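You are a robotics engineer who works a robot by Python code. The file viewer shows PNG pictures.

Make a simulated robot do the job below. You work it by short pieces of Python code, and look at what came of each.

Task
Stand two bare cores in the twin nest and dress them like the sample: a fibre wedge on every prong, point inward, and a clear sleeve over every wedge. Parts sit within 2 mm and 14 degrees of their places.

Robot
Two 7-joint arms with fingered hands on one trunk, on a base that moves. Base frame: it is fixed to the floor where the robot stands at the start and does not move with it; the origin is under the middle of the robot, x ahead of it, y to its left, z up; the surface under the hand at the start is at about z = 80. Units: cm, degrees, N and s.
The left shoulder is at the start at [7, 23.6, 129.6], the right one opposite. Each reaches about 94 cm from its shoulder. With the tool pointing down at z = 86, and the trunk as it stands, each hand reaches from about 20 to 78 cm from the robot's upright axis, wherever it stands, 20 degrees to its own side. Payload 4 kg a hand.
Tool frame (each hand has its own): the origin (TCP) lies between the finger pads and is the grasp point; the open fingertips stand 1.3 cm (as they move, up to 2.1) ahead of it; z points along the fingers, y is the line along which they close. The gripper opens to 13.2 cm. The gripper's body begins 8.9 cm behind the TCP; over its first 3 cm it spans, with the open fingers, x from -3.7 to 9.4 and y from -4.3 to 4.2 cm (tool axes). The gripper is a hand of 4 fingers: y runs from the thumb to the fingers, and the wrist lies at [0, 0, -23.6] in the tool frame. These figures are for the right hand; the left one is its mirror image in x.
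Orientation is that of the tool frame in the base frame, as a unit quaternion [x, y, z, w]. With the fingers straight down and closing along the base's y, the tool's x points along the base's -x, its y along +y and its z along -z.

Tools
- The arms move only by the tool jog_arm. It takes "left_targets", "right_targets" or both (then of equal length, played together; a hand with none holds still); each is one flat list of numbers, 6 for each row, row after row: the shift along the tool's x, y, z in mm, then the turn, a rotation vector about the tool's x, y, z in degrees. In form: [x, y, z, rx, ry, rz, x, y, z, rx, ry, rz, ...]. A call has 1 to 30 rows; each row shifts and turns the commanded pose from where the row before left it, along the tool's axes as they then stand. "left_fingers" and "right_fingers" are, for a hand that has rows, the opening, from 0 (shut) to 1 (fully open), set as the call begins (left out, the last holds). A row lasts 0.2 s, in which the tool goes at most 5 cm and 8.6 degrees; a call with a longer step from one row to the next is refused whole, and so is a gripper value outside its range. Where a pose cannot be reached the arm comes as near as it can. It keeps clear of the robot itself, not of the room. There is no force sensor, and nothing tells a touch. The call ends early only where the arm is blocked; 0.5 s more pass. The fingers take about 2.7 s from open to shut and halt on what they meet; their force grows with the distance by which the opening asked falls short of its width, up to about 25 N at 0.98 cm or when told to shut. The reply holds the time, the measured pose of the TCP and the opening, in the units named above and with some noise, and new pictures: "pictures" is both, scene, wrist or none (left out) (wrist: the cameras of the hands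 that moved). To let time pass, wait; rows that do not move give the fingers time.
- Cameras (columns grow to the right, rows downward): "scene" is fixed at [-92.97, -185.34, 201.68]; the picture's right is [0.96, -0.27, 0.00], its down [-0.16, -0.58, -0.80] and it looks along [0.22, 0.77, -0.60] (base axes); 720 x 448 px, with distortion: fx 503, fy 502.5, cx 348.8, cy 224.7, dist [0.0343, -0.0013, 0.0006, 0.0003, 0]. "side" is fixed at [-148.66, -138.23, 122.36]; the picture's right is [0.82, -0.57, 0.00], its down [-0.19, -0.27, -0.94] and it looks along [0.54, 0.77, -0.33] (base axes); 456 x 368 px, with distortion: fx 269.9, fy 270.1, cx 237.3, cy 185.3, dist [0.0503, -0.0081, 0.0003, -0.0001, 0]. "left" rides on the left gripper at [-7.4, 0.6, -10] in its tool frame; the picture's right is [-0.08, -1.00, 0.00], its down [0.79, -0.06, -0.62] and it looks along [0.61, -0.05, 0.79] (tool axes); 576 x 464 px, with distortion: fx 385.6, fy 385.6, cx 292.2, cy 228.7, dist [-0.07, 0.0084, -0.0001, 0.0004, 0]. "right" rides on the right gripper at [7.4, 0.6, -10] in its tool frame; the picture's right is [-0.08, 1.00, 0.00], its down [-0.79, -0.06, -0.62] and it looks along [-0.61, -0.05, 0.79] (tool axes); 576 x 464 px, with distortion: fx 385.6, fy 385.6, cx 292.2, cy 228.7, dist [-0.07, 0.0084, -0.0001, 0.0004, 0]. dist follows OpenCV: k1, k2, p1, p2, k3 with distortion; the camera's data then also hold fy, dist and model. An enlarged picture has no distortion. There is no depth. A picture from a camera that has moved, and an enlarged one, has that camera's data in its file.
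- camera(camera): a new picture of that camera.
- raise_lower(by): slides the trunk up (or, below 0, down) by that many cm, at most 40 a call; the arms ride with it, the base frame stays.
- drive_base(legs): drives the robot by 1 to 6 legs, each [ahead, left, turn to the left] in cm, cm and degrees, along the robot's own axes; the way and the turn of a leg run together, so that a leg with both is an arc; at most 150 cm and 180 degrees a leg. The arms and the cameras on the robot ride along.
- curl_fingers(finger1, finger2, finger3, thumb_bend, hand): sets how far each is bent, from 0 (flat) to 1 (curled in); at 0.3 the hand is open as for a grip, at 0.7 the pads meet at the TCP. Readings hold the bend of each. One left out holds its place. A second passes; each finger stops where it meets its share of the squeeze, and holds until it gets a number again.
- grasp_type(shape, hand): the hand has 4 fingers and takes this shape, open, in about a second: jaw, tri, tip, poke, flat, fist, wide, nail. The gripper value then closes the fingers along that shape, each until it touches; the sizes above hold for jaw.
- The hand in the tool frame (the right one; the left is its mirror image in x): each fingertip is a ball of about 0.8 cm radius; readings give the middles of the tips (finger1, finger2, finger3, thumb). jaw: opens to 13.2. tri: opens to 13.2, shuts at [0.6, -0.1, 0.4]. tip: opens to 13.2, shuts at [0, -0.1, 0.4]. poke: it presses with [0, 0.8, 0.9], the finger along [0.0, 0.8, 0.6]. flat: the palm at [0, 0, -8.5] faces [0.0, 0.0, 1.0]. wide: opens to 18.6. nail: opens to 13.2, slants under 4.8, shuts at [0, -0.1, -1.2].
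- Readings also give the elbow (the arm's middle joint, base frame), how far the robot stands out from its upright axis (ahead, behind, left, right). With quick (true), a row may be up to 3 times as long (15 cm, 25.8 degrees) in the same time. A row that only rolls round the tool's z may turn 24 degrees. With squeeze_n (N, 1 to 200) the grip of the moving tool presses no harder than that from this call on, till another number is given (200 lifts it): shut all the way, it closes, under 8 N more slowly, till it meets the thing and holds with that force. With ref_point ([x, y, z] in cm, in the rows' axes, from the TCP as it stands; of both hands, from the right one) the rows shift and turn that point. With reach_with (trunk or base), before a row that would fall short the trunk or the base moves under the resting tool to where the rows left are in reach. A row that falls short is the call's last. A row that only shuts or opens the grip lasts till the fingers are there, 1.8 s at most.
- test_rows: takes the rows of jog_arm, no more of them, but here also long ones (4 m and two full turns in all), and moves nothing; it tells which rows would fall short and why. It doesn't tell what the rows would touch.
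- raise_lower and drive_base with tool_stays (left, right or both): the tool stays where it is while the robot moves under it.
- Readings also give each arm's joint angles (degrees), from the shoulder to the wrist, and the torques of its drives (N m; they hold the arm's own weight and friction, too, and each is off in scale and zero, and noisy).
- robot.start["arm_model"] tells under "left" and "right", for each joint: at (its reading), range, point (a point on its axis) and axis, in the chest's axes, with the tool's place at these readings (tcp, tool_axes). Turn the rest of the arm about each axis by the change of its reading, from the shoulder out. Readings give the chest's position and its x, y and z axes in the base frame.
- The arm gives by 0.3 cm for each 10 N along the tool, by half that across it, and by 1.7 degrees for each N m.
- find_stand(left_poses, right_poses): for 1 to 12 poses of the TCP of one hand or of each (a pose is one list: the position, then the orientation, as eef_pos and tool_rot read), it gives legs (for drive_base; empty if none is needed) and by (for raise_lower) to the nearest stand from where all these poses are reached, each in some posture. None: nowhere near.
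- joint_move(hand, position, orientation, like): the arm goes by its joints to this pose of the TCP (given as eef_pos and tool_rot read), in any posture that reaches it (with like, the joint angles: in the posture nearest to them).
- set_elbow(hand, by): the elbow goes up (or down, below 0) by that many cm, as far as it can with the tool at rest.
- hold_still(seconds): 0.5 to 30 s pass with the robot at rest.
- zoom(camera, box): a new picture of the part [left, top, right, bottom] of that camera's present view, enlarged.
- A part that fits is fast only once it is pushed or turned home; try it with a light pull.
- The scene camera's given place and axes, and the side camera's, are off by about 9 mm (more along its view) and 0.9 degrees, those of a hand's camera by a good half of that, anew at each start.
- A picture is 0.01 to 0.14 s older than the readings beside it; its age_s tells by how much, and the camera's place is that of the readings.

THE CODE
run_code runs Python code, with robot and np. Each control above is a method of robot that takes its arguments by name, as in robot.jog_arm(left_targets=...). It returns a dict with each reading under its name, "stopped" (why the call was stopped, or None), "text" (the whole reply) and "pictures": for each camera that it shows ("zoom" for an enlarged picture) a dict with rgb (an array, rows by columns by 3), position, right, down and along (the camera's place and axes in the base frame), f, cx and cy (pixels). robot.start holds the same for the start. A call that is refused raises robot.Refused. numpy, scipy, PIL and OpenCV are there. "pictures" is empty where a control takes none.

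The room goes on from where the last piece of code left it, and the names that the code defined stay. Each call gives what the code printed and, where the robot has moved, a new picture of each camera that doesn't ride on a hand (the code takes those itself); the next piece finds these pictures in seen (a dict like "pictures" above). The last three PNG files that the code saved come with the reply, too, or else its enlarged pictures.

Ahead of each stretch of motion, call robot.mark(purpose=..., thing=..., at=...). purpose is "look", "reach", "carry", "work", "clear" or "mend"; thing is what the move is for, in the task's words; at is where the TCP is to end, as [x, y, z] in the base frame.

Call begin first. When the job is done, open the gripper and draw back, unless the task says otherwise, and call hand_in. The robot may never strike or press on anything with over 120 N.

Request:
begin()

```text
The code runs in /workdir/runs/start0.
clock: 0.0
left_eef_pos: [48.0, 7.17, 103.32]
left_tool_rot: [0.0, 1.0, 0.0, -0.001]
left_grip_width: 13.2
left_shape: jaw
left_bend: [0.3, 0.3, 0.3, 0.3]
left_fingertips: [[-2.24, 7.39, 0.47], [-0.03, 7.43, 0.53], [2.29, 7.36, 0.45], [-0.02, -7.67, 0.38]]
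left_joint angles: [111.8, 21.6, -108.2, 108.5, -74.2, 16.0, -94.1]
left_joint torques: [18.54, 1.01, 5.52, -2.81, 0.05, -0.35, 0.21]
left_elbow: [38.53, 33.63, 140.87]
right_eef_pos: [45.95, -33.48, 109.74]
right_tool_rot: [0.0, 1.0, 0.001, 0.0]
right_grip_width: 13.18
right_shape: jaw
right_bend: [0.3, 0.3, 0.3, 0.3]
right_fingertips: [[2.29, 7.42, 0.53], [0.0, 7.42, 0.48], [-2.36, 7.4, 0.45], [0.01, -7.51, 0.41]]
right_joint angles: [-32.3, 130.3, 34.3, 118.1, -68.6, 26.3, 56.0]
right_joint torques: [14.74, 7.46, 7.07, -3.39, 0.14, 0.04, -0.04]
right_elbow: [21.72, -48.86, 148.14]
trunk travel left (down, up): [-77.5, 16.5]
robot x, y, heading: [0.07, -0.06, 0.0]
stands out: [58.0, 28.8, 40.3, 57.5]
chest position: [0.47, -0.13, 129.57]
chest axes: [[1.0, 0.0, -0.0034], [0.0, 1.0, 0.0009], [0.0034, -0.0009, 1.0]]
at 0 s; pictures: scene, side
```

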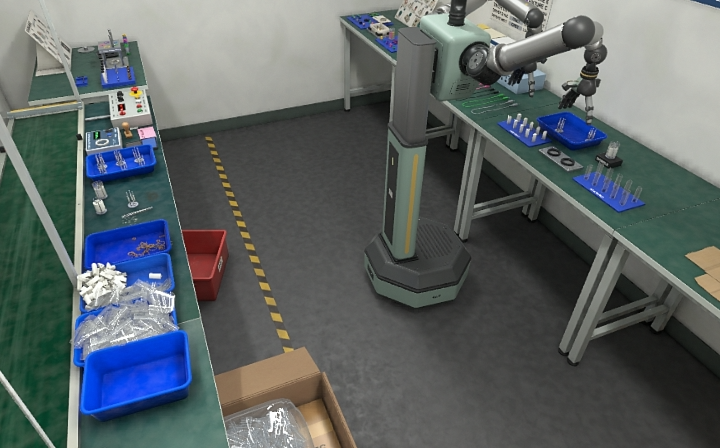

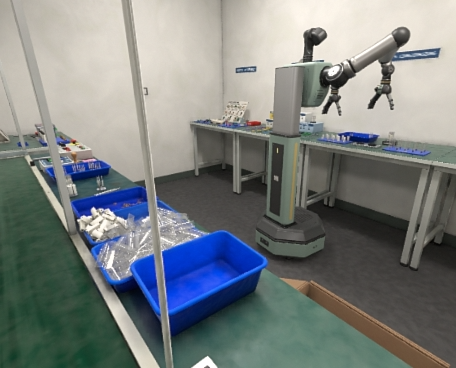

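```python
from PIL import Image
import cv2, json
def save(p,name,scale=1):
    im=Image.fromarray(p['rgb'].astype('uint8'))
    if scale!=1: im=im.resize((int(im.width*scale),int(im.height*scale)),Image.LANCZOS)
    im.save(name)
z=robot.zoom(camera='scene',box=[490,90,660,220])
print(z.keys()); print({k:v for k,v in z['pictures']['zoom'].items() if k!='rgb'}, z['pictures']['zoom']['rgb'].shape)
save(z['pictures']['zoom'],'z.png')
L=robot.camera(camera='left');R=robot.camera(camera='right')
print({k:v for k,v in L['pictures']['left'].items() if k!='rgb'})
print({k:v for k,v in R['pictures']['right'].items() if k!='rgb'})
save(L['pictures']['left'],'l.png',2);save(R['pictures']['right'],'r.png',2)
print(robot.start.keys())
print(robot.start['arm_model'])
```

```text
dict_keys(['stopped', 'text', '3.47 times; it has an f, cx and cy of its own', 'pictures'])
{'position': array([ -92.97, -185.34,  201.68]), 'right': array([ 0.9621, -0.2728,  0.    ]), 'down': array([-0.1645, -0.5802, -0.7977]), 'along': array([ 0.2176,  0.7674, -0.6031]), 'f': 1747.1, 'cx': -417.5, 'cy': 466.1, 'age_s': 0.132} (450, 720, 3)
{'position': array([ 55.26,   7.57, 113.25]), 'right': array([ 0.0761, -0.9971, -0.0019]), 'down': array([-0.7843, -0.061 ,  0.6173]), 'along': array([-0.6156, -0.0455, -0.7867]), 'f': 385.6, 'cx': 292.2, 'cy': 228.7, 'fy': 385.6, 'dist': array([-0.07  ,  0.0084, -0.0001,  0.0004,  0.    ]), 'model': 'radial', 'age_s': 0.125}
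{'position': array([ 38.55, -33.03, 119.63]), 'right': array([7.77e-02, 9.97e-01, 2.00e-04]), 'down': array([ 0.7851, -0.0614,  0.6165]), 'along': array([ 0.6145, -0.0477, -0.7874]), 'f': 385.6, 'cx': 292.2, 'cy': 228.7, 'fy': 385.6, 'dist': array([-0.07  ,  0.0084, -0.0001,  0.0004,  0.    ]), 'model': 'radial', 'age_s': 0.115}
dict_keys(['stopped', 'text', 'clock', 'left_eef_pos', 'left_tool_rot', 'left_grip_width', 'left_shape', 'left_bend', 'left_fingertips', 'left_joint angles', 'left_joint torques', 'left_elbow', 'right_eef_pos', 'right_tool_rot', 'right_grip_width', 'right_shape', 'right_bend', 'right_fingertips', 'right_joint angles', 'right_joint torques', 'right_elbow', 'trunk travel left (down, up)', 'robot x, y, heading', 'stands out', 'chest position', 'chest axes', 'pictures', 'arm_model'])
{'left': {'at': [111.84, 21.59, -108.16, 108.48, -74.24, 16.0, -94.11], 'range': [[-66.0, 170.0], [-23.0, 147.0], [-147.0, 147.0], [2.0, 144.0], [-84.0, 84.0], [-115.0, 115.0], [-172.0, 172.0]], 'point': [[6.56, 16.35, 0.04], [6.56, 23.67, 0.03], [15.54, 27.51, 3.66], [37.88, 33.69, 11.64], [44.95, 7.16, 5.26], [47.15, 7.31, -2.27], [47.18, 7.3, -7.77]], 'axis': [[0.0, -1.0, 0.0009], [-0.3752, 0.0009, 0.927], [-0.8619, -0.3683, -0.3485], [0.2502, 0.289, -0.9241], [-0.9573, -0.0691, -0.2808], [-0.0717, 0.9974, -0.0013], [-0.0054, 0.001, 1.0]], 'slides': [False, False, False, False, False, False, False], 'tcp': [47.28, 7.28, -25.91], 'tool_axes': [[-1.0, -0.0001, -0.0054], [-0.0001, 1.0, -0.001], [0.0054, -0.001, -1.0]]}, 'right': {'at': [-32.29, 130.25, 34.34, 118.15, -68.58, 26.31, 56.04], 'range': [[-66.0, 170.0], [-23.0, 147.0], [-147.0, 147.0], [2.0, 144.0], [-84.0, 84.0], [-115.0, 115.0], [-172.0, 172.0]], 'point': [[6.56, -16.1, 0.07], [6.56, -23.43, 0.07], [10.13,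 -31.38, 5.78], [21.4, -48.78, 18.88], [42.11, -31.27, 11.21], [45.04, -33.22, 4.19], [45.08, -33.22, -1.31]], 'axis': [[0.0, -1.0, 0.0009], [-0.8472, 0.0005, 0.5313], [0.3433, -0.7627, 0.5481], [-0.1431, 0.5343, 0.8331], [0.7406, -0.5006, 0.4482], [0.5589, 0.8292, 0.0026], [0.0061, -0.001, -1.0]], 'slides': [False, False, False, False, False, False, False], 'tcp': [45.19, -33.24, -19.44], 'tool_axes': [[-1.0, 0.0004, -0.0061], [0.0004, 1.0, -0.001], [0.0061, -0.001, -1.0]]}}
at 0 s; pictures: z.png, l.png, r.png
```

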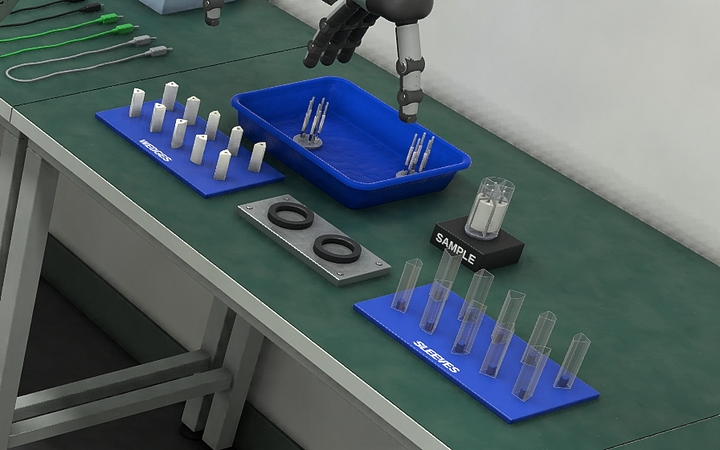

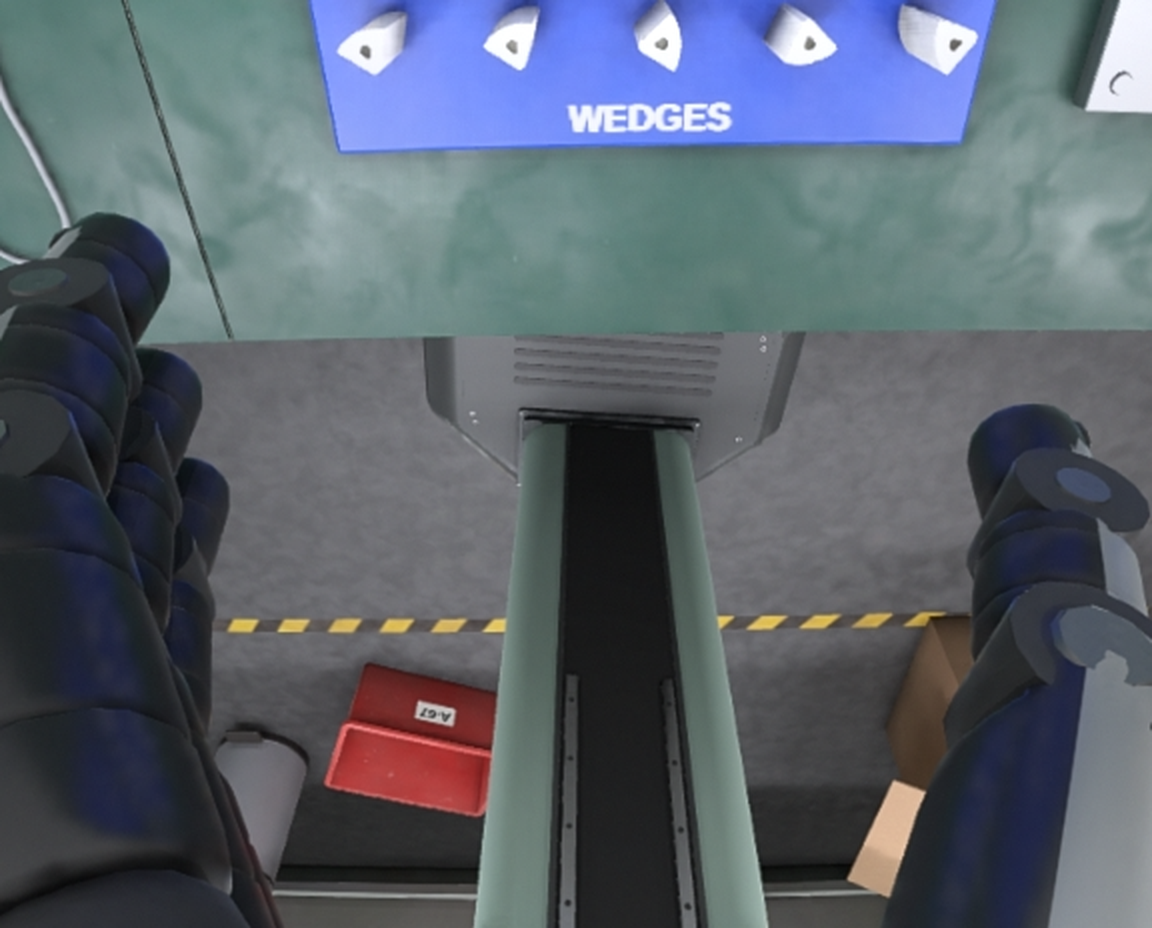

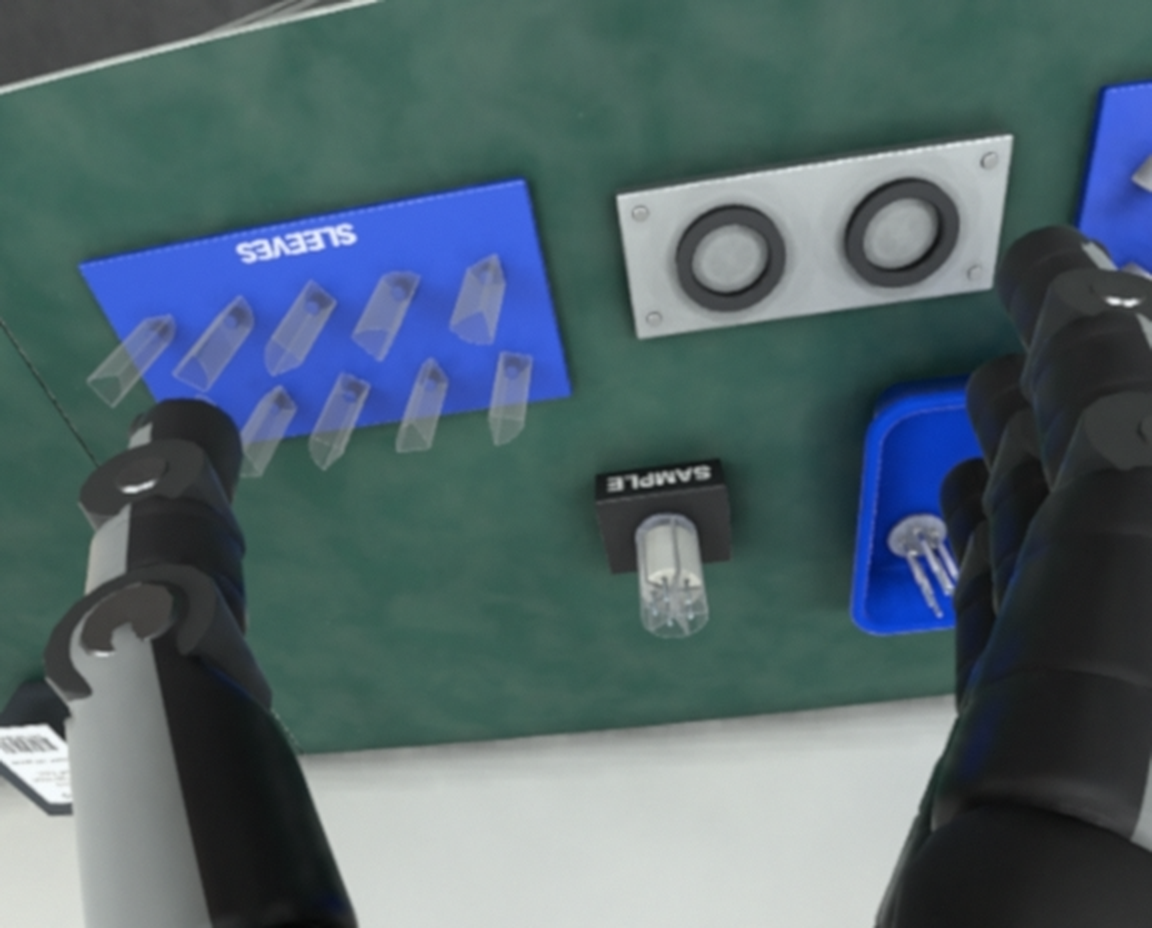

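```python
def zoom(cam,box,name=None,scale=1):
    z=robot.zoom(camera=cam,box=[int(b) for b in box])['pictures']['zoom']
    if name: save(z,name,scale)
    return z
zs=zoom('right',[290,225,385,325],'a.png',1.5)
print(zs['rgb'].shape,zs['f'])
zs2=zoom('scene',[590,135,630,170],'b.png',1.5)
zs3=zoom('scene',[545,108,605,145],'c.png',1.5)
```

```text
(461, 576, 3) 1762.7
at 0 s; pictures: a.png, b.png, c.png
```

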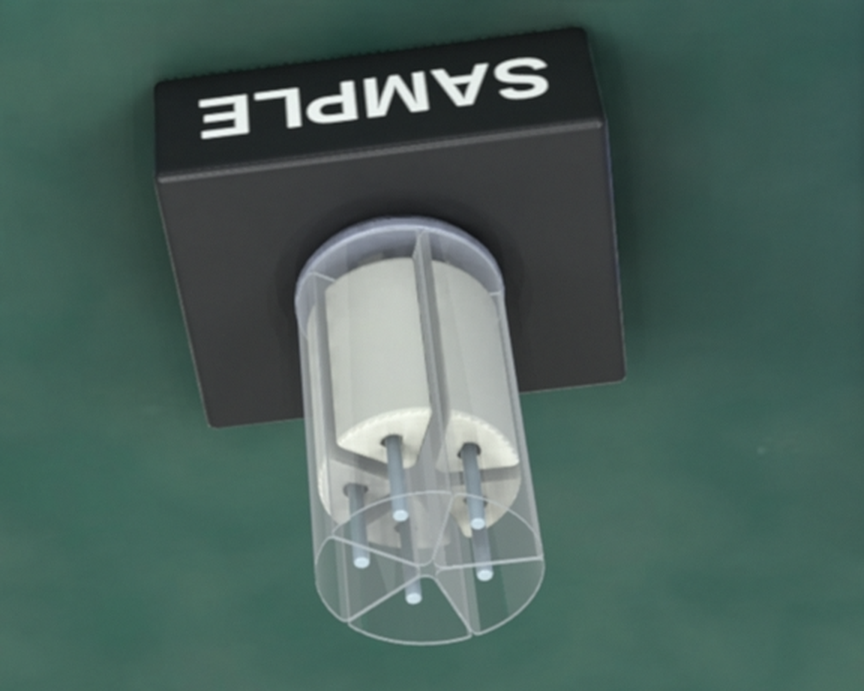

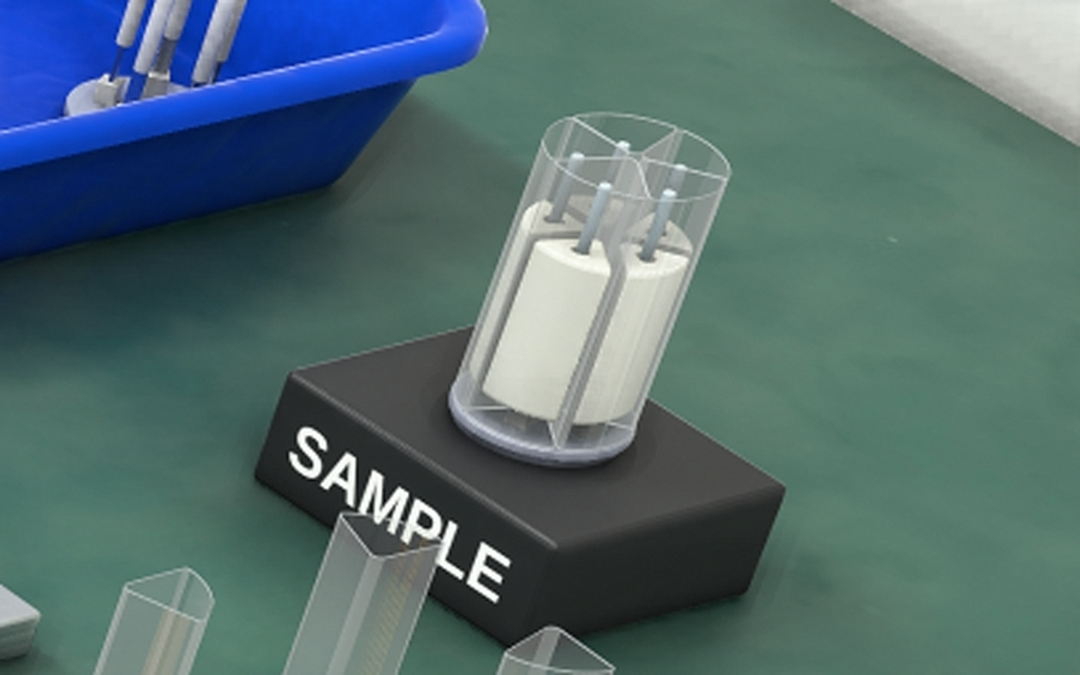

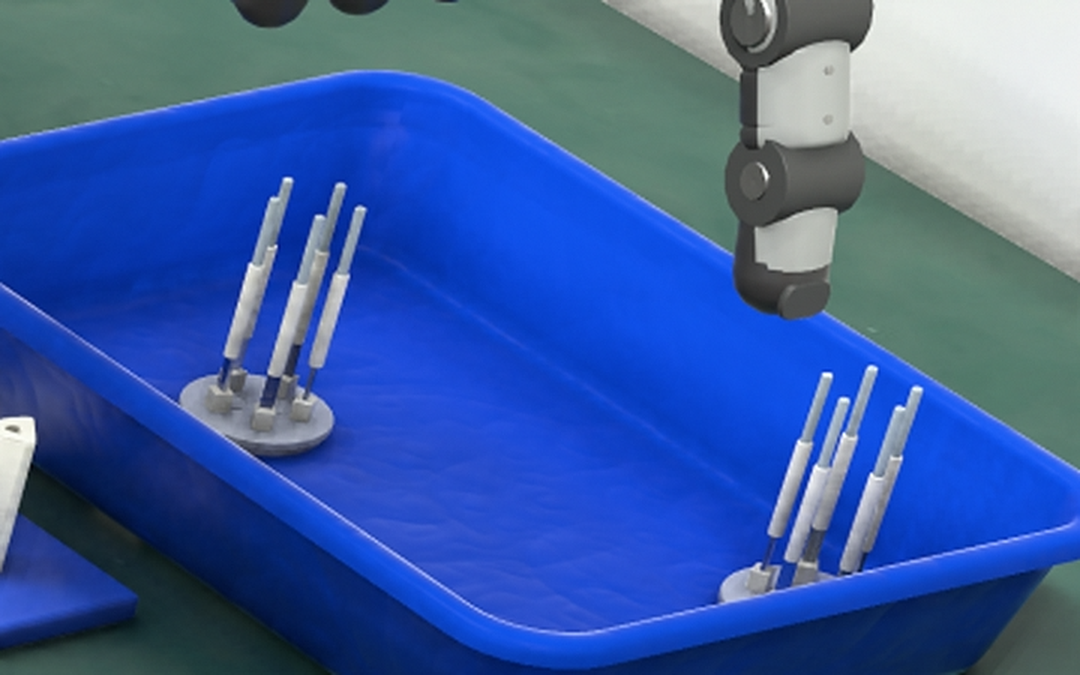

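```python
za=zoom('left',[260,0,420,70],'a.png',2)
zb=zoom('right',[165,115,285,235],'b.png',2)
zc=zoom('right',[300,55,515,175],'c.png',2)
```

```text
at 0 s; pictures: a.png, b.png, c.png
```

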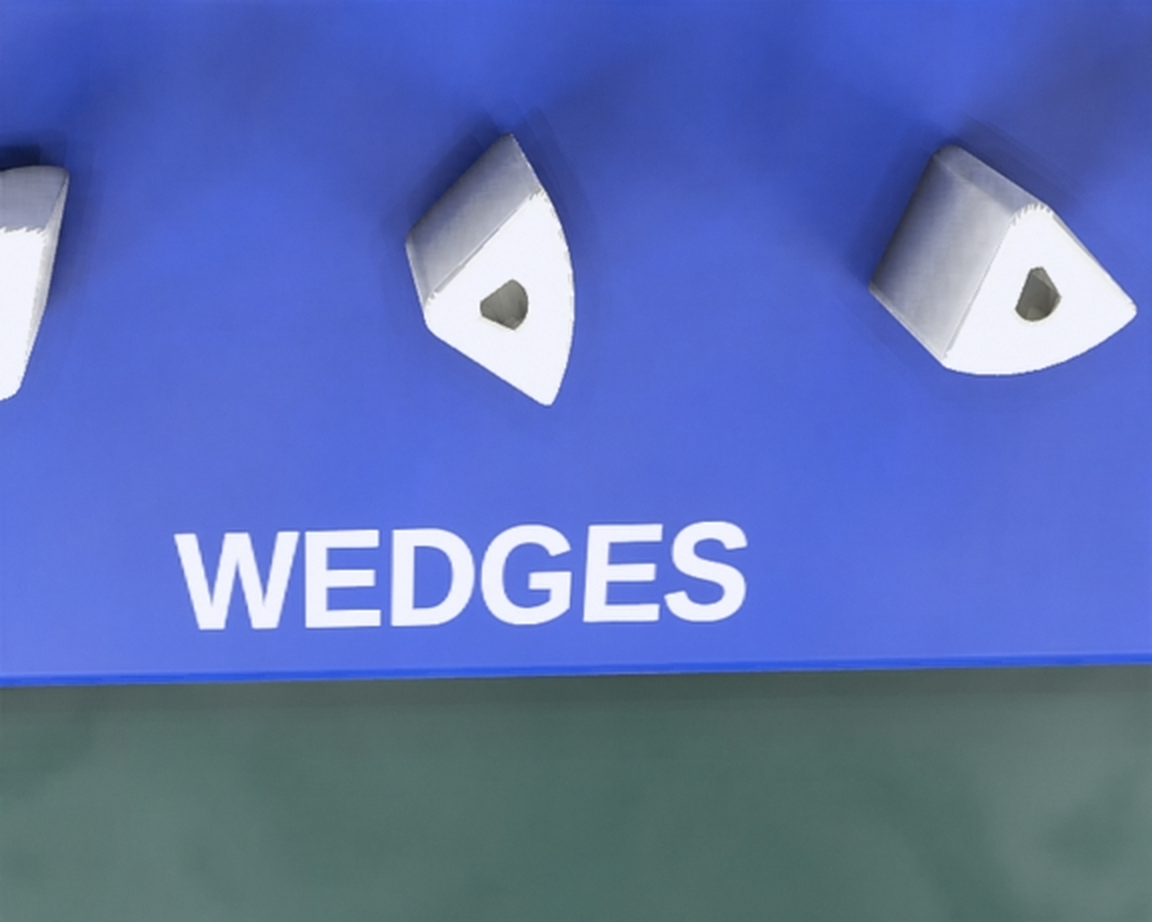

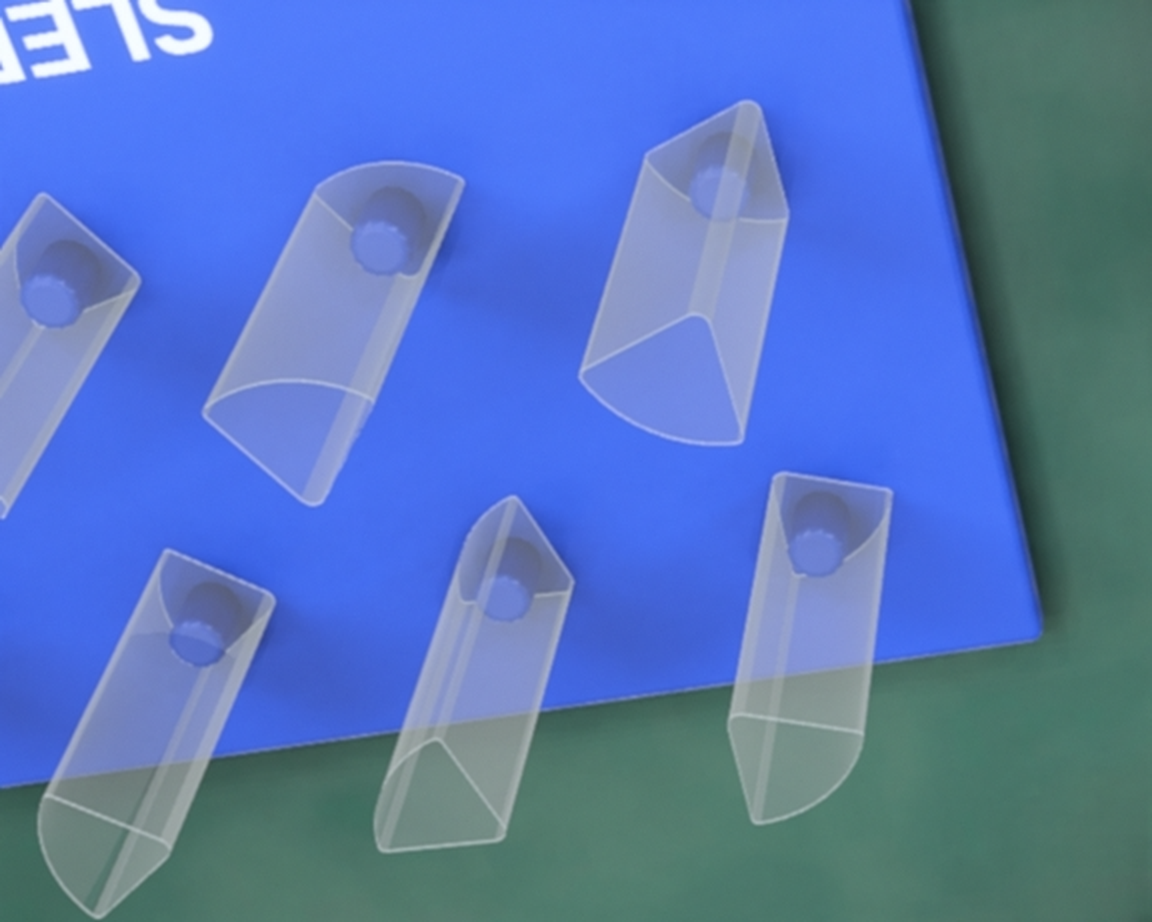

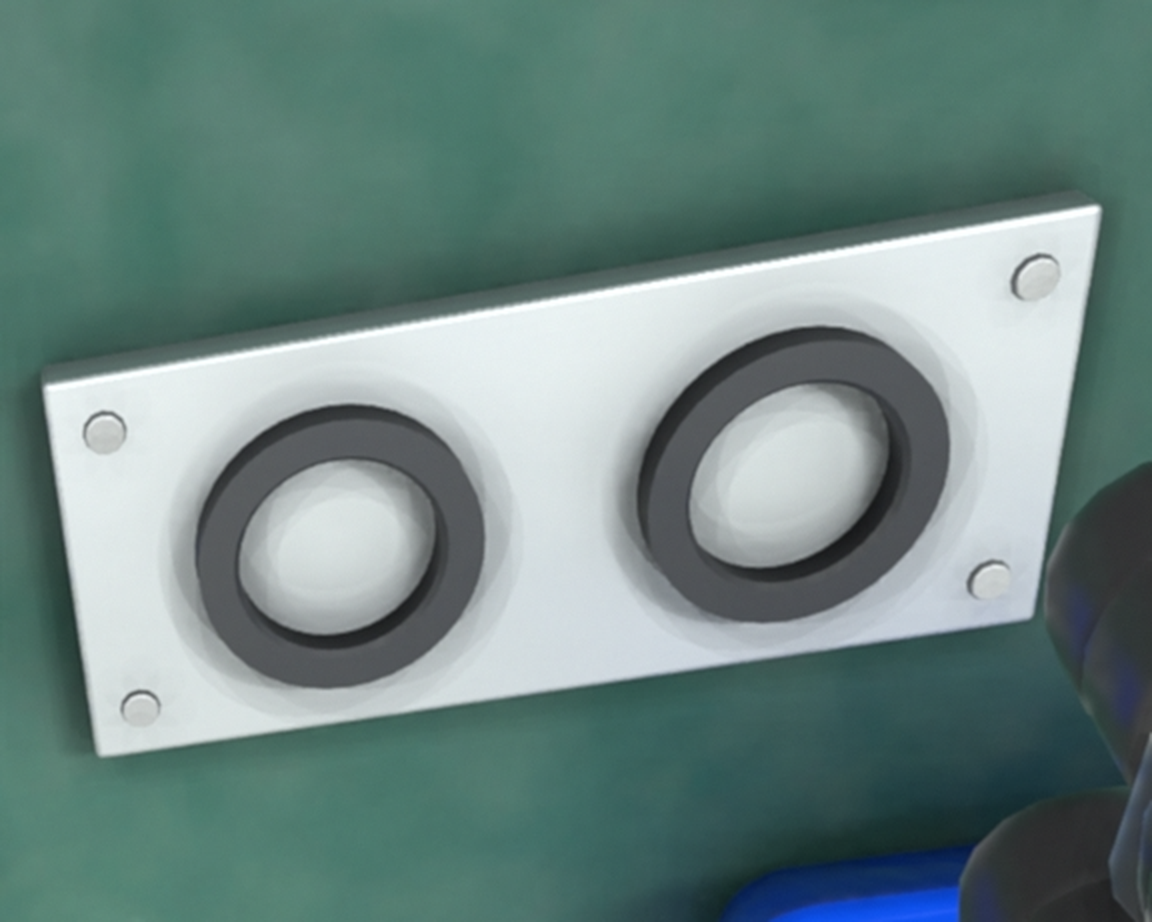

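```python
zd=zoom('scene',[496,105,560,150],'a.png',1.6)
ze=zoom('scene',[570,155,650,215],'b.png',1.6)
zf=zoom('scene',[535,138,590,178],'c.png',1.6)
```

```text
at 0 s; pictures: a.png, b.png, c.png
```

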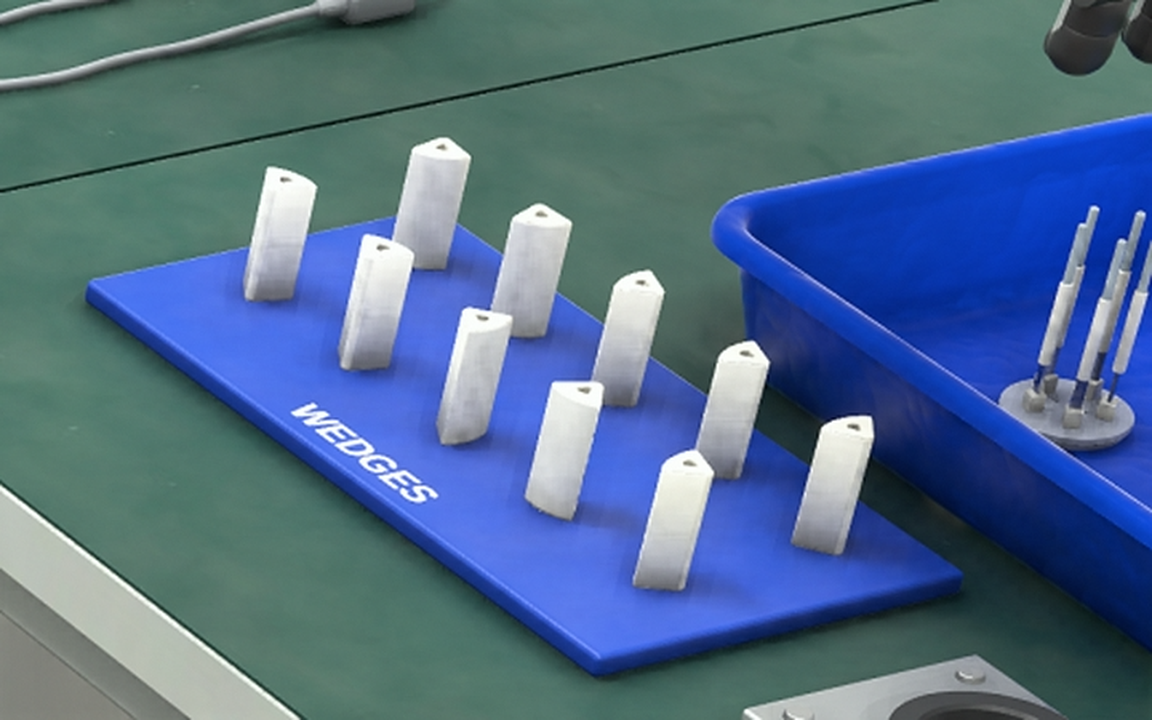

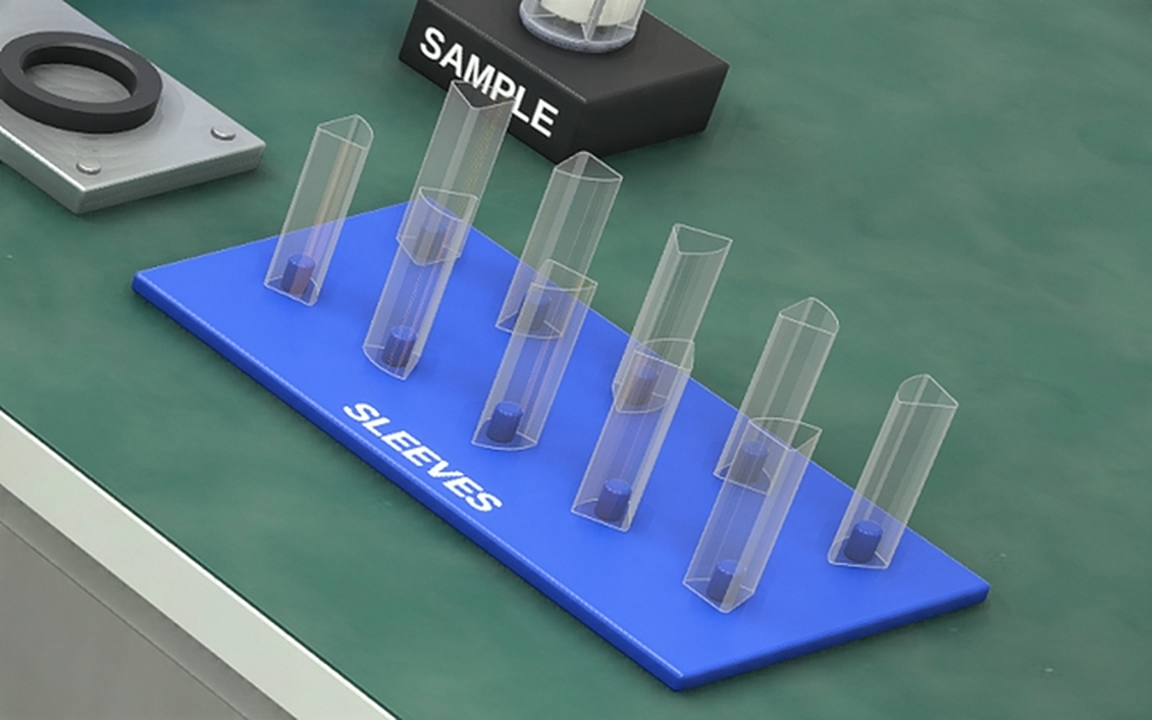

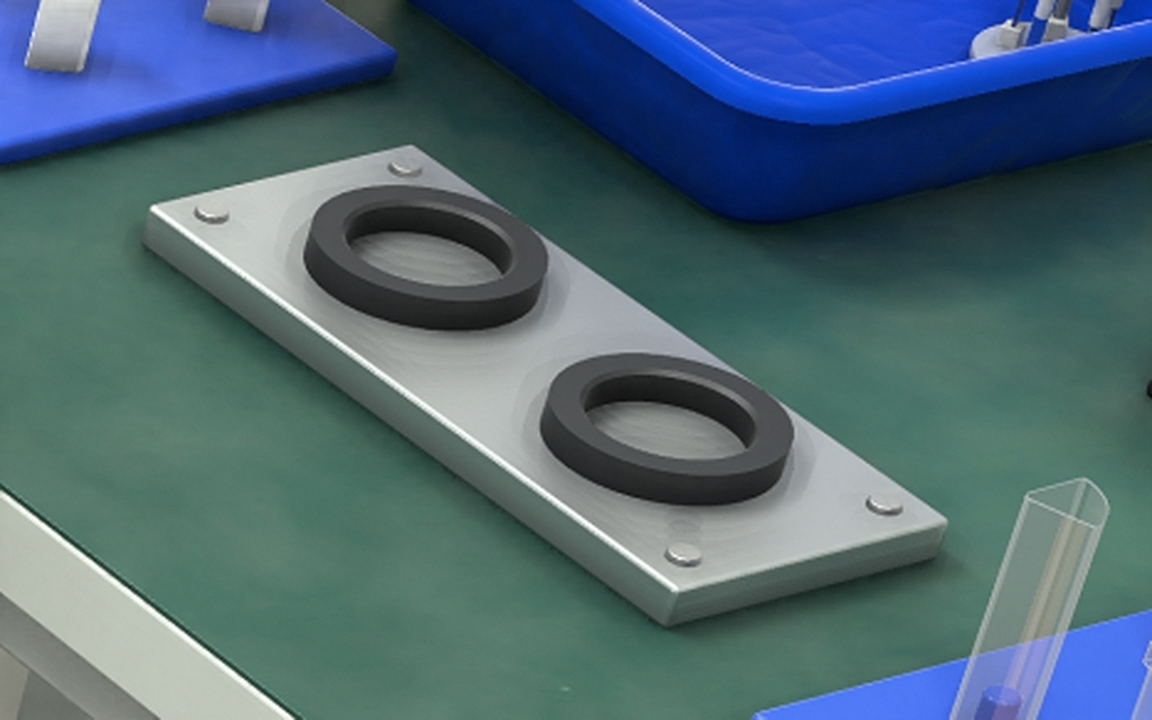

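```python
from scipy.spatial.transform import Rotation as Rot
np.set_printoptions(precision=3,suppress=True,linewidth=160)
def ray(p,u,v,s=1):
    u=(u+0.5)/s-0.5; v=(v+0.5)/s-0.5
    x=(u-p['cx'])/p['f']; y=(v-p['cy'])/p.get('fy',p['f'])
    if 'dist' in p:
        K=np.eye(3)
        x,y=cv2.undistortPoints(np.array([[[x,y]]],float),K,np.array(p['dist'],float))[0,0]
    d=np.array(p['right'])*x+np.array(p['down'])*y+np.array(p['along'])
    return np.array(p['position'],float),d/np.linalg.norm(d)
def onz(p,u,v,z,s=1):
    o,d=ray(p,u,v,s); return o+d*(z-o[2])/d[2]
def tri(rays):
    A=np.zeros((3,3));b=np.zeros(3)
    for o,d in rays:
        M=np.eye(3)-np.outer(d,d);A+=M;b+=M@o
    X=np.linalg.solve(A,b)
    return X,[float(np.linalg.norm(np.cross(X-o,d))) for o,d in rays]
def proj(p,X,s=1):
    X=np.atleast_2d(X)-np.array(p['position'])
    z=X@p['along'];x=X@p['right']/z;y=X@p['down']/z
    if 'dist' in p:
        k1,k2,p1,p2,k3=p['dist'];r2=x*x+y*y;m=1+k1*r2+k2*r2*r2
        x,y=x*m+2*p1*x*y+p2*(r2+2*x*x),y*m+p1*(r2+2*y*y)+2*p2*x*y
    u=x*p['f']+p['cx'];v=y*p.get('fy',p['f'])+p['cy']
    return np.stack([(u+.5)*s-.5,(v+.5)*s-.5],1)
for a,b in [((104,432),(683,552)),((1036,276),(211,212)),((990,580),(404,166)),((140,708),(883,502))]:
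    print('screw',tri([ray(zc,*a,2),ray(zf,*b,1.6)]))
print('ring', tri([ray(zc,338,554,2),ray(zf,668,413,1.6)]), tri([ray(zc,800,482,2),ray(zf,428,243,1.6)]))
# sample prong tips
for a,b in [((401,515),(605,187)),((477,523),(577,156)),((485,574),(623,145)),((414,597),(681,167)),((361,562),(668,192))]:
    print('tip',tri([ray(zs,*a,1.5),ray(zs2,*b,1.5)]))
# wedge holes
for a,b in [((504,305),(483,317)),((1037,295),(584,390))]:
    print('wedge',tri([ray(za,*a,2),ray(zd,*b,1.6)]))
# sleeve pegs
for a,b in [((718,192),(299,261)),((379,246),(402,334)),((50,300),(506,409)),((815,552),(433,228))]:
    print('peg',tri([ray(zb,*a,2),ray(ze,*b,1.6)]))
print('sleeve top',tri([ray(zb,583,377,2),ray(ze,372,140,1.6)]),tri([ray(zb,700,315,2),ray(ze,318,127,1.6)]))
```

```text
screw (array([ 48.865, -31.364,  90.542]), [0.700537830219518, 0.7005378302195382])
screw (array([ 46.145, -17.713,  92.124]), [2.2234251261473466, 2.223425126147348])
screw (array([ 49.911, -18.752,  93.858]), [1.6814421783779916, 1.681442178377953])
screw (array([ 53.658, -31.243,  91.053]), [0.18712580757234423, 0.18712580757234182])
ring (array([ 50.216, -28.121,  92.327]), [0.7332436159065422, 0.7332436159065756]) (array([ 48.581, -21.594,  93.48 ]), [1.4981137843393273, 1.498113784339331])
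tip (array([ 65.121, -31.777,  98.49 ]), [1.647593087223482, 1.6475930872234696])
tip (array([ 64.998, -30.863,  98.799]), [1.6533708202255242, 1.653370820225562])
tip (array([ 66.26 , -30.722,  98.699]), [1.7588999276210846, 1.758899927621091])
tip (array([ 67.127, -31.594,  98.396]), [1.8337471387679805, 1.8337471387679625])
tip (array([ 66.336, -32.274,  98.328]), [1.754014190287941, 1.754014190287938])
wedge (array([50.467,  6.633, 92.514]), [1.8895967878880657, 1.889596787888044])
wedge (array([51.101,  2.642, 92.19 ]), [1.4513553328238393, 1.4513553328238336])
peg (array([ 51.956, -38.152,  89.943]), [0.025493719068411635, 0.025493719068450642])
peg (array([ 52.897, -42.35 ,  89.235]), [0.2446277352497137, 0.24462773524971515])
peg (array([ 53.764, -46.66 ,  88.606]), [0.43687130037571653, 0.43687130037573396])
peg (array([ 56.987, -37.908,  90.114]), [0.4328925996263718, 0.43289259962638227])
sleeve top (array([ 51.862, -39.066,  95.157]), [0.47575131434379564, 0.47575131434380646]) (array([ 51.028, -37.725,  95.16 ]), [0.20656007828816728, 0.20656007828819356])
at 0 s; pictures: none, as the robot has not moved
```

```python
pl=L['pictures']['left'];pr=R['pictures']['right']
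print(tri([ray(pl,1121,83,2),ray(zc,1036,276,2)]))
print(tri([ray(pl,962,142,2),ray(pr,1103,87,2)]))
for z in (80,82,85,90):
    A=[onz(zc,*a,z,2) for a in [(104,432),(1036,276),(990,580),(140,708)]]
    B=[onz(zf,*a,z,1.6) for a in [(683,552),(211,212),(404,166),(883,502)]]
    print(z,A,np.linalg.norm(A[0]-A[1]),np.linalg.norm(A[1]-A[2]));print('   ',B,np.linalg.norm(B[0]-B[1]),np.linalg.norm(B[1]-B[2]))
st=robot.start
def tips(st,h):
    return np.array(st[h+'_eef_pos'])+Rot.from_quat(st[h+'_tool_rot']).apply(np.array(st[h+'_fingertips']))
zz=zoom('scene',[500,55,610,130])
im=cv2.resize(zz['rgb'],None,fx=2,fy=2,interpolation=cv2.INTER_CUBIC)
for h in('left','right'):
    for u,v in proj(zz,tips(st,h),2): cv2.circle(im,(int(u),int(v)),5,(255,0,0),-1)
    print(proj(zz,tips(st,h),2))
Image.fromarray(im).save('a.png')
```

```text
(array([ 50.98 , -13.897,  81.581]), [0.3057248464724113, 0.3057248464724127])
(array([47.911, -8.676, 80.835]), [0.30997340674424195, 0.3099734067442312])
80 [array([ 53.467, -31.257,  80.   ]), array([ 51.802, -13.202,  80.   ]), array([ 58.133, -12.58 ,  80.   ]), array([ 59.762, -30.667,  80.   ])] 18.13118100534101 6.361746837412996
    [array([ 61.436, -16.646,  80.   ]), array([59.942,  2.77 , 80.   ]), array([66.617,  3.628, 80.   ]), array([ 68.037, -15.864,  80.   ])] 19.47346722141755 6.730620563284585
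82 [array([ 52.714, -31.346,  82.   ]), array([ 51.133, -14.203,  82.   ]), array([ 57.145, -13.612,  82.   ]), array([ 58.691, -30.786,  82.   ])] 17.21615799220243 6.040689717180196
    [array([ 58.898, -19.418,  82.   ]), array([57.428, -0.321, 82.   ]), array([63.994,  0.523, 82.   ]), array([ 65.391, -18.65 ,  82.   ])] 19.153390508376468 6.619992348897925
85 [array([ 51.585, -31.48 ,  85.   ]), array([ 50.13 , -15.704,  85.   ]), array([ 55.662, -15.16 ,  85.   ]), array([ 57.085, -30.965,  85.   ])] 15.843623472494551 5.559104036830985
    [array([ 55.091, -23.578,  85.   ]), array([53.658, -4.959, 85.   ]), array([60.06 , -4.136, 85.   ]), array([ 61.421, -22.828,  85.   ])] 18.673275438814887 6.454050027317925
90 [array([ 49.703, -31.704,  90.   ]), array([ 48.458, -18.205,  90.   ]), array([ 53.191, -17.74 ,  90.   ]), array([ 54.409, -31.263,  90.   ])] 13.556065939648095 4.756461236248982
    [array([ 48.746, -30.509,  90.   ]), array([ 47.375, -12.689,  90.   ]), array([ 53.502, -11.901,  90.   ]), array([ 54.805, -29.792,  90.   ])] 17.873083656212287 6.177479491351258
[[325.436 526.307]
 [275.948 533.279]
 [225.968 538.349]
 [484.276 683.149]]
[[ 825.434  831.903]
 [ 883.659  822.499]
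 [ 943.577  813.672]
 [1161.479 1017.362]]
at 0 s; pictures: a.png
```

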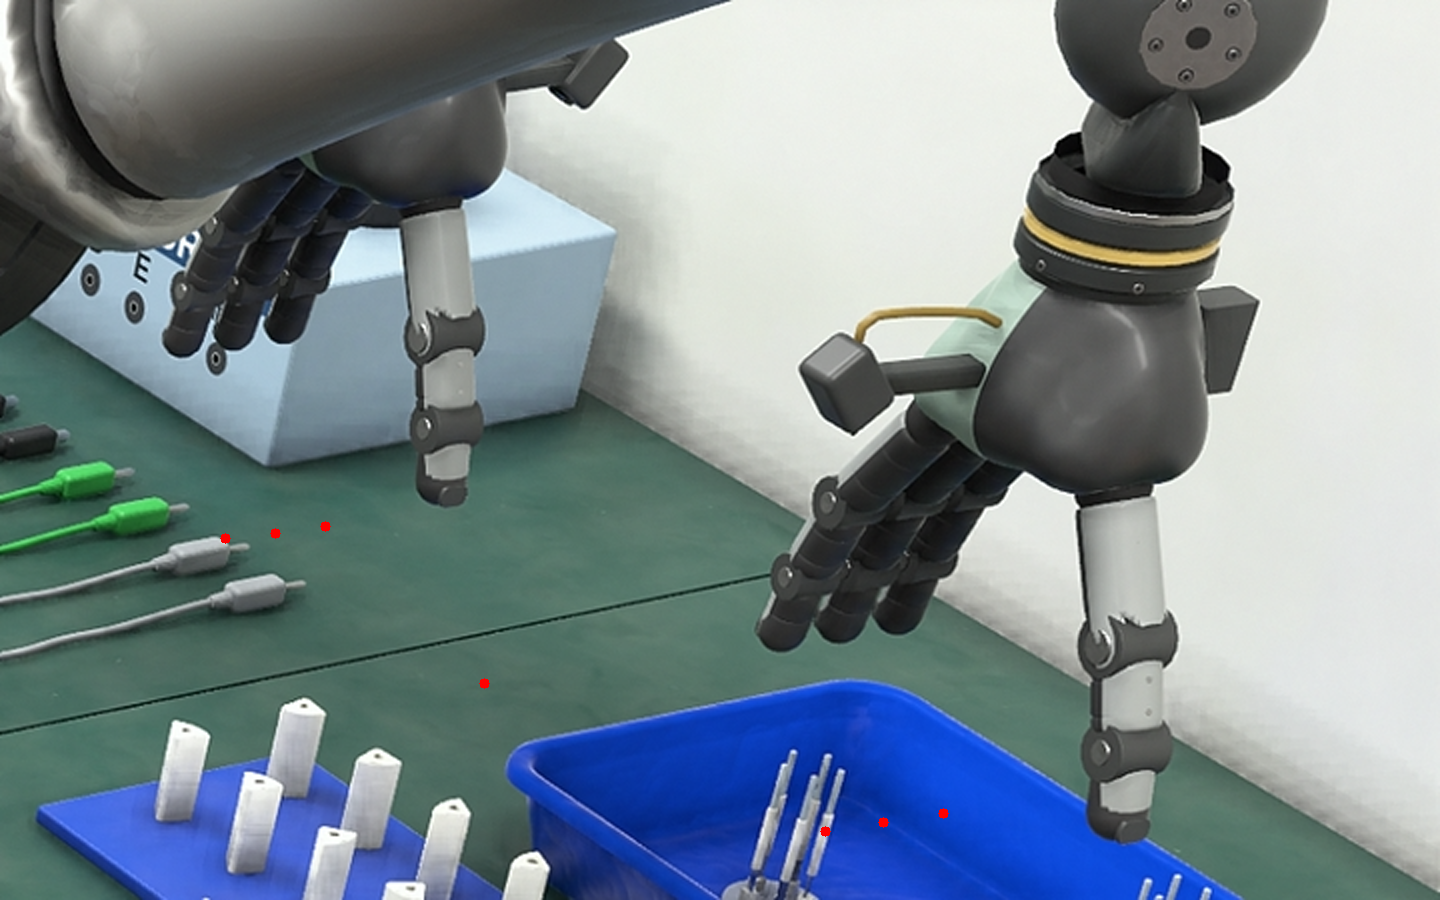

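```python
from scipy.optimize import least_squares
def adj(p,x):
    # x: 3 shift (camera axes, cm) + 3 rotvec (camera axes, deg)
    q=dict(p); Rm=np.stack([p['right'],p['down'],p['along']],1)
    U,_,Vt=np.linalg.svd(Rm);Rm=U@Vt
    q['position']=np.array(p['position'])+Rm@x[:3]
    R2=Rm@Rot.from_rotvec(np.radians(x[3:6])).as_matrix()
    q['right'],q['down'],q['along']=R2.T
    return q
obs=[] # (cam, pic, scale, name, u, v, sigma px)
def add(cam,p,s,d,sig=1.5):
    for k,(u,v) in d.items(): obs.append((cam,p,s,k,u,v,sig))
add('right',zc,2,dict(s1=(104,432),s2=(1036,276),s3=(990,580),s4=(140,708),nc1=(45,384),nc2=(1101,207),nc3=(1032,618),nc4=(99,757)))
add('scene',zf,1.6,dict(s1=(683,552),s2=(211,212),s3=(404,166),s4=(883,502),nc1=(678,593),nc2=(149,208),nc3=(413,145),nc4=(947,520)))
add('left',pl,2,dict(s2=(1121,83),wb1=(962,141),wb2=(339,152),w1=(365,50),w2=(513,45),w3=(661,44),w4=(809,43),w5=(956,44)),2)
add('right',pr,2,dict(wb1=(1103,88),sb1=(526,181),sb2=(81,265),sb3=(570,394)),2)
add('scene',zd,1.6,dict(wb1=(597,660),wb2=(89,283),w1=(285,179),w2=(382,247),w3=(483,317),w4=(584,390),w5=(689,464)),2)
add('scene',ze,1.6,dict(sb1=(135,273),sb2=(680,675),p1=(299,261),p2=(402,334),p3=(506,409)),2.5)
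add('right',zb,2,dict(p1=(718,192),p2=(379,246),p3=(50,300)),2.5)
add('right',zs,1.5,dict(t1=(401,515),t2=(477,523),t3=(485,574),t4=(414,597),t5=(361,562),k1=(158,181),k2=(604,120),k3=(626,379),k4=(209,428)))
add('scene',zs2,1.5,dict(t1=(605,187),t2=(577,156),t3=(623,145),t4=(681,167),t5=(668,192),k1=(555,549),k2=(289,375),k4=(785,488)))
add('left',za,2,dict(w3=(504,305),w4=(1037,295)),2.5)
ft=np.vstack([tips(st,'left'),tips(st,'right')])
ftp=np.array([(287,325),(235,331),(182,338),(441,483),(781,628),(838,619),(897,612),(1116,816)])
from collections import Counter
cnt=Counter((o[3],o[0]) for o in obs); names=sorted({k for k,c in cnt if len([1 for k2,c2 in cnt if k2==k])>1})
X0=[]
for n in names:
    o=[o for o in obs if o[3]==n and o[0]!='scene'][0]; X0.append(onz(o[1],o[4],o[5],82,o[2]))
ci=dict(scene=0,left=1,right=2)
def res(x):
    C=x[:18].reshape(3,6);X=x[18:].reshape(-1,3);r=[]
    for cam,p,s,k,u,v,sig in obs:
        if k in names: r+=list((proj(adj(p,C[ci[cam]]),X[names.index(k)],s)[0]-(u,v))/sig)
    r+=list(((proj(adj(zz,C[0]),ft,2)-ftp)/3).ravel())
    r+=list(C[0]/np.array([.9,.9,1.5,.9,.9,.9]))+list(C[1]/.4)+list(C[2]/.4)
    return np.array(r)
sol=least_squares(res,np.r_[np.zeros(18),np.ravel(X0)])
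CC=sol.x[:18].reshape(3,6);PT=dict(zip(names,sol.x[18:].reshape(-1,3)))
print(CC,np.sqrt(np.mean(sol.fun**2)))
for k,v in PT.items():print(k,v)
```

```text
[[ 0.416  0.384 -0.131 -1.634  0.314  0.32 ]
 [-0.259 -0.228 -0.239  0.16  -0.083 -0.266]
 [-0.115  0.2   -0.627  0.07   0.279 -0.319]] 0.4262245977452717
k1 [ 71.227 -34.683  82.779]
k2 [ 70.386 -26.36   82.729]
k4 [ 77.92  -34.06   82.867]
nc1 [ 51.989 -32.399  81.03 ]
nc2 [ 50.063 -12.475  80.968]
nc3 [ 58.456 -11.635  81.023]
nc4 [ 60.302 -31.544  81.14 ]
p1 [ 55.654 -39.607  81.882]
p2 [ 56.159 -44.571  81.848]
p3 [ 56.662 -49.505  81.838]
s1 [ 52.884 -31.259  81.357]
s2 [ 51.152 -13.517  81.264]
s3 [ 57.395 -12.825  81.211]
s4 [ 59.056 -30.63   81.329]
sb1 [ 51.016 -37.039  80.59 ]
sb2 [ 53.609 -62.699  80.541]
t1 [ 73.033 -30.716  89.722]
t2 [ 73.274 -29.422  89.776]
t3 [ 74.648 -29.263  89.751]
t4 [ 75.211 -30.502  89.743]
t5 [ 74.128 -31.421  89.793]
w1 [50.2  15.09 84.78]
w2 [50.688 10.085 84.796]
w3 [51.14   5.1   84.835]
w4 [51.615  0.132 84.795]
w5 [52.121 -4.83  84.793]
wb1 [48.002 -8.208 80.629]
wb2 [45.438 17.505 80.668]
at 0 s; pictures: none, as the robot has not moved
```

```python
S=lambda p:adj(p,CC[0]); LL=lambda p:adj(p,CC[1]); RR=lambda p:adj(p,CC[2])
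# sleeve 1 top corners
print('sleeve top',tri([ray(RR(zb),583,377,2),ray(S(ze),372,140,1.6)]),tri([ray(RR(zb),700,315,2),ray(S(ze),318,127,1.6)]),tri([ray(RR(zb),742,442,2),ray(S(ze),358,114,1.6)]))
print('sleeve2',tri([ray(RR(zb),204,412,2),ray(S(ze),462,225,1.6)]))
# cores
c1=[(289,181),(341,186),(361,209),(320,218),(274,200)]
c2=[(826,376),(872,369),(917,390),(899,410),(843,401)]
for c in (c1,c2):
    P=np.array([onz(S(zs3),*a,87.2,1.5) for a in c]);print(P,P.mean(0),np.linalg.norm(P-P.mean(0),axis=1))
print('disc',onz(S(zs3),257,412,80.7,1.5))
print('ring',tri([ray(RR(zc),338,554,2),ray(S(zf),668,413,1.6)]), tri([ray(RR(zc),800,482,2),ray(S(zf),428,243,1.6)]))
z1=zoom('right',[430,245,500,315],'a.png',2)
z2=zoom('scene',[553,112,577,132],'b.png',2)
z3=zoom('left',[300,0,360,45],'c.png',2)
print(z1['f'],z2['f'],z3['f'])
```

```text
sleeve top (array([ 55.573, -40.776,  87.599]), [0.1435136472954483, 0.14351364729544544]) (array([ 54.815, -39.161,  87.348]), [0.010131023119736376, 0.010131023119749772]) (array([ 56.62 , -38.896,  87.402]), [0.024483023383637753, 0.024483023383603187])
sleeve2 (array([ 55.81 , -45.729,  87.168]), [0.005099994719079449, 0.005099994719090649])
[[70.061  2.078 87.2  ]
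 [71.229  1.43  87.2  ]
 [70.945  0.12  87.2  ]
 [69.581 -0.021 87.2  ]
 [69.018  1.231 87.2  ]] [70.167  0.968 87.2  ] [1.116 1.159 1.15  1.149 1.179]
[[ 76.92  -11.412  87.2  ]
 [ 78.311 -11.424  87.2  ]
 [ 78.698 -12.728  87.2  ]
 [ 77.556 -13.519  87.2  ]
 [ 76.478 -12.696  87.2  ]] [ 77.593 -12.356  87.2  ] [1.159 1.177 1.167 1.164 1.165]
disc [70.356  1.127 80.7  ]
ring (array([ 55.428, -26.637,  82.164]), [0.004454797723351255, 0.004454797723364752]) (array([ 54.646, -17.556,  82.034]), [0.032320279249932596, 0.03232027924994805])
2469.5 7877.0 3600.6
at 0 s; pictures: a.png, b.png, c.png
```

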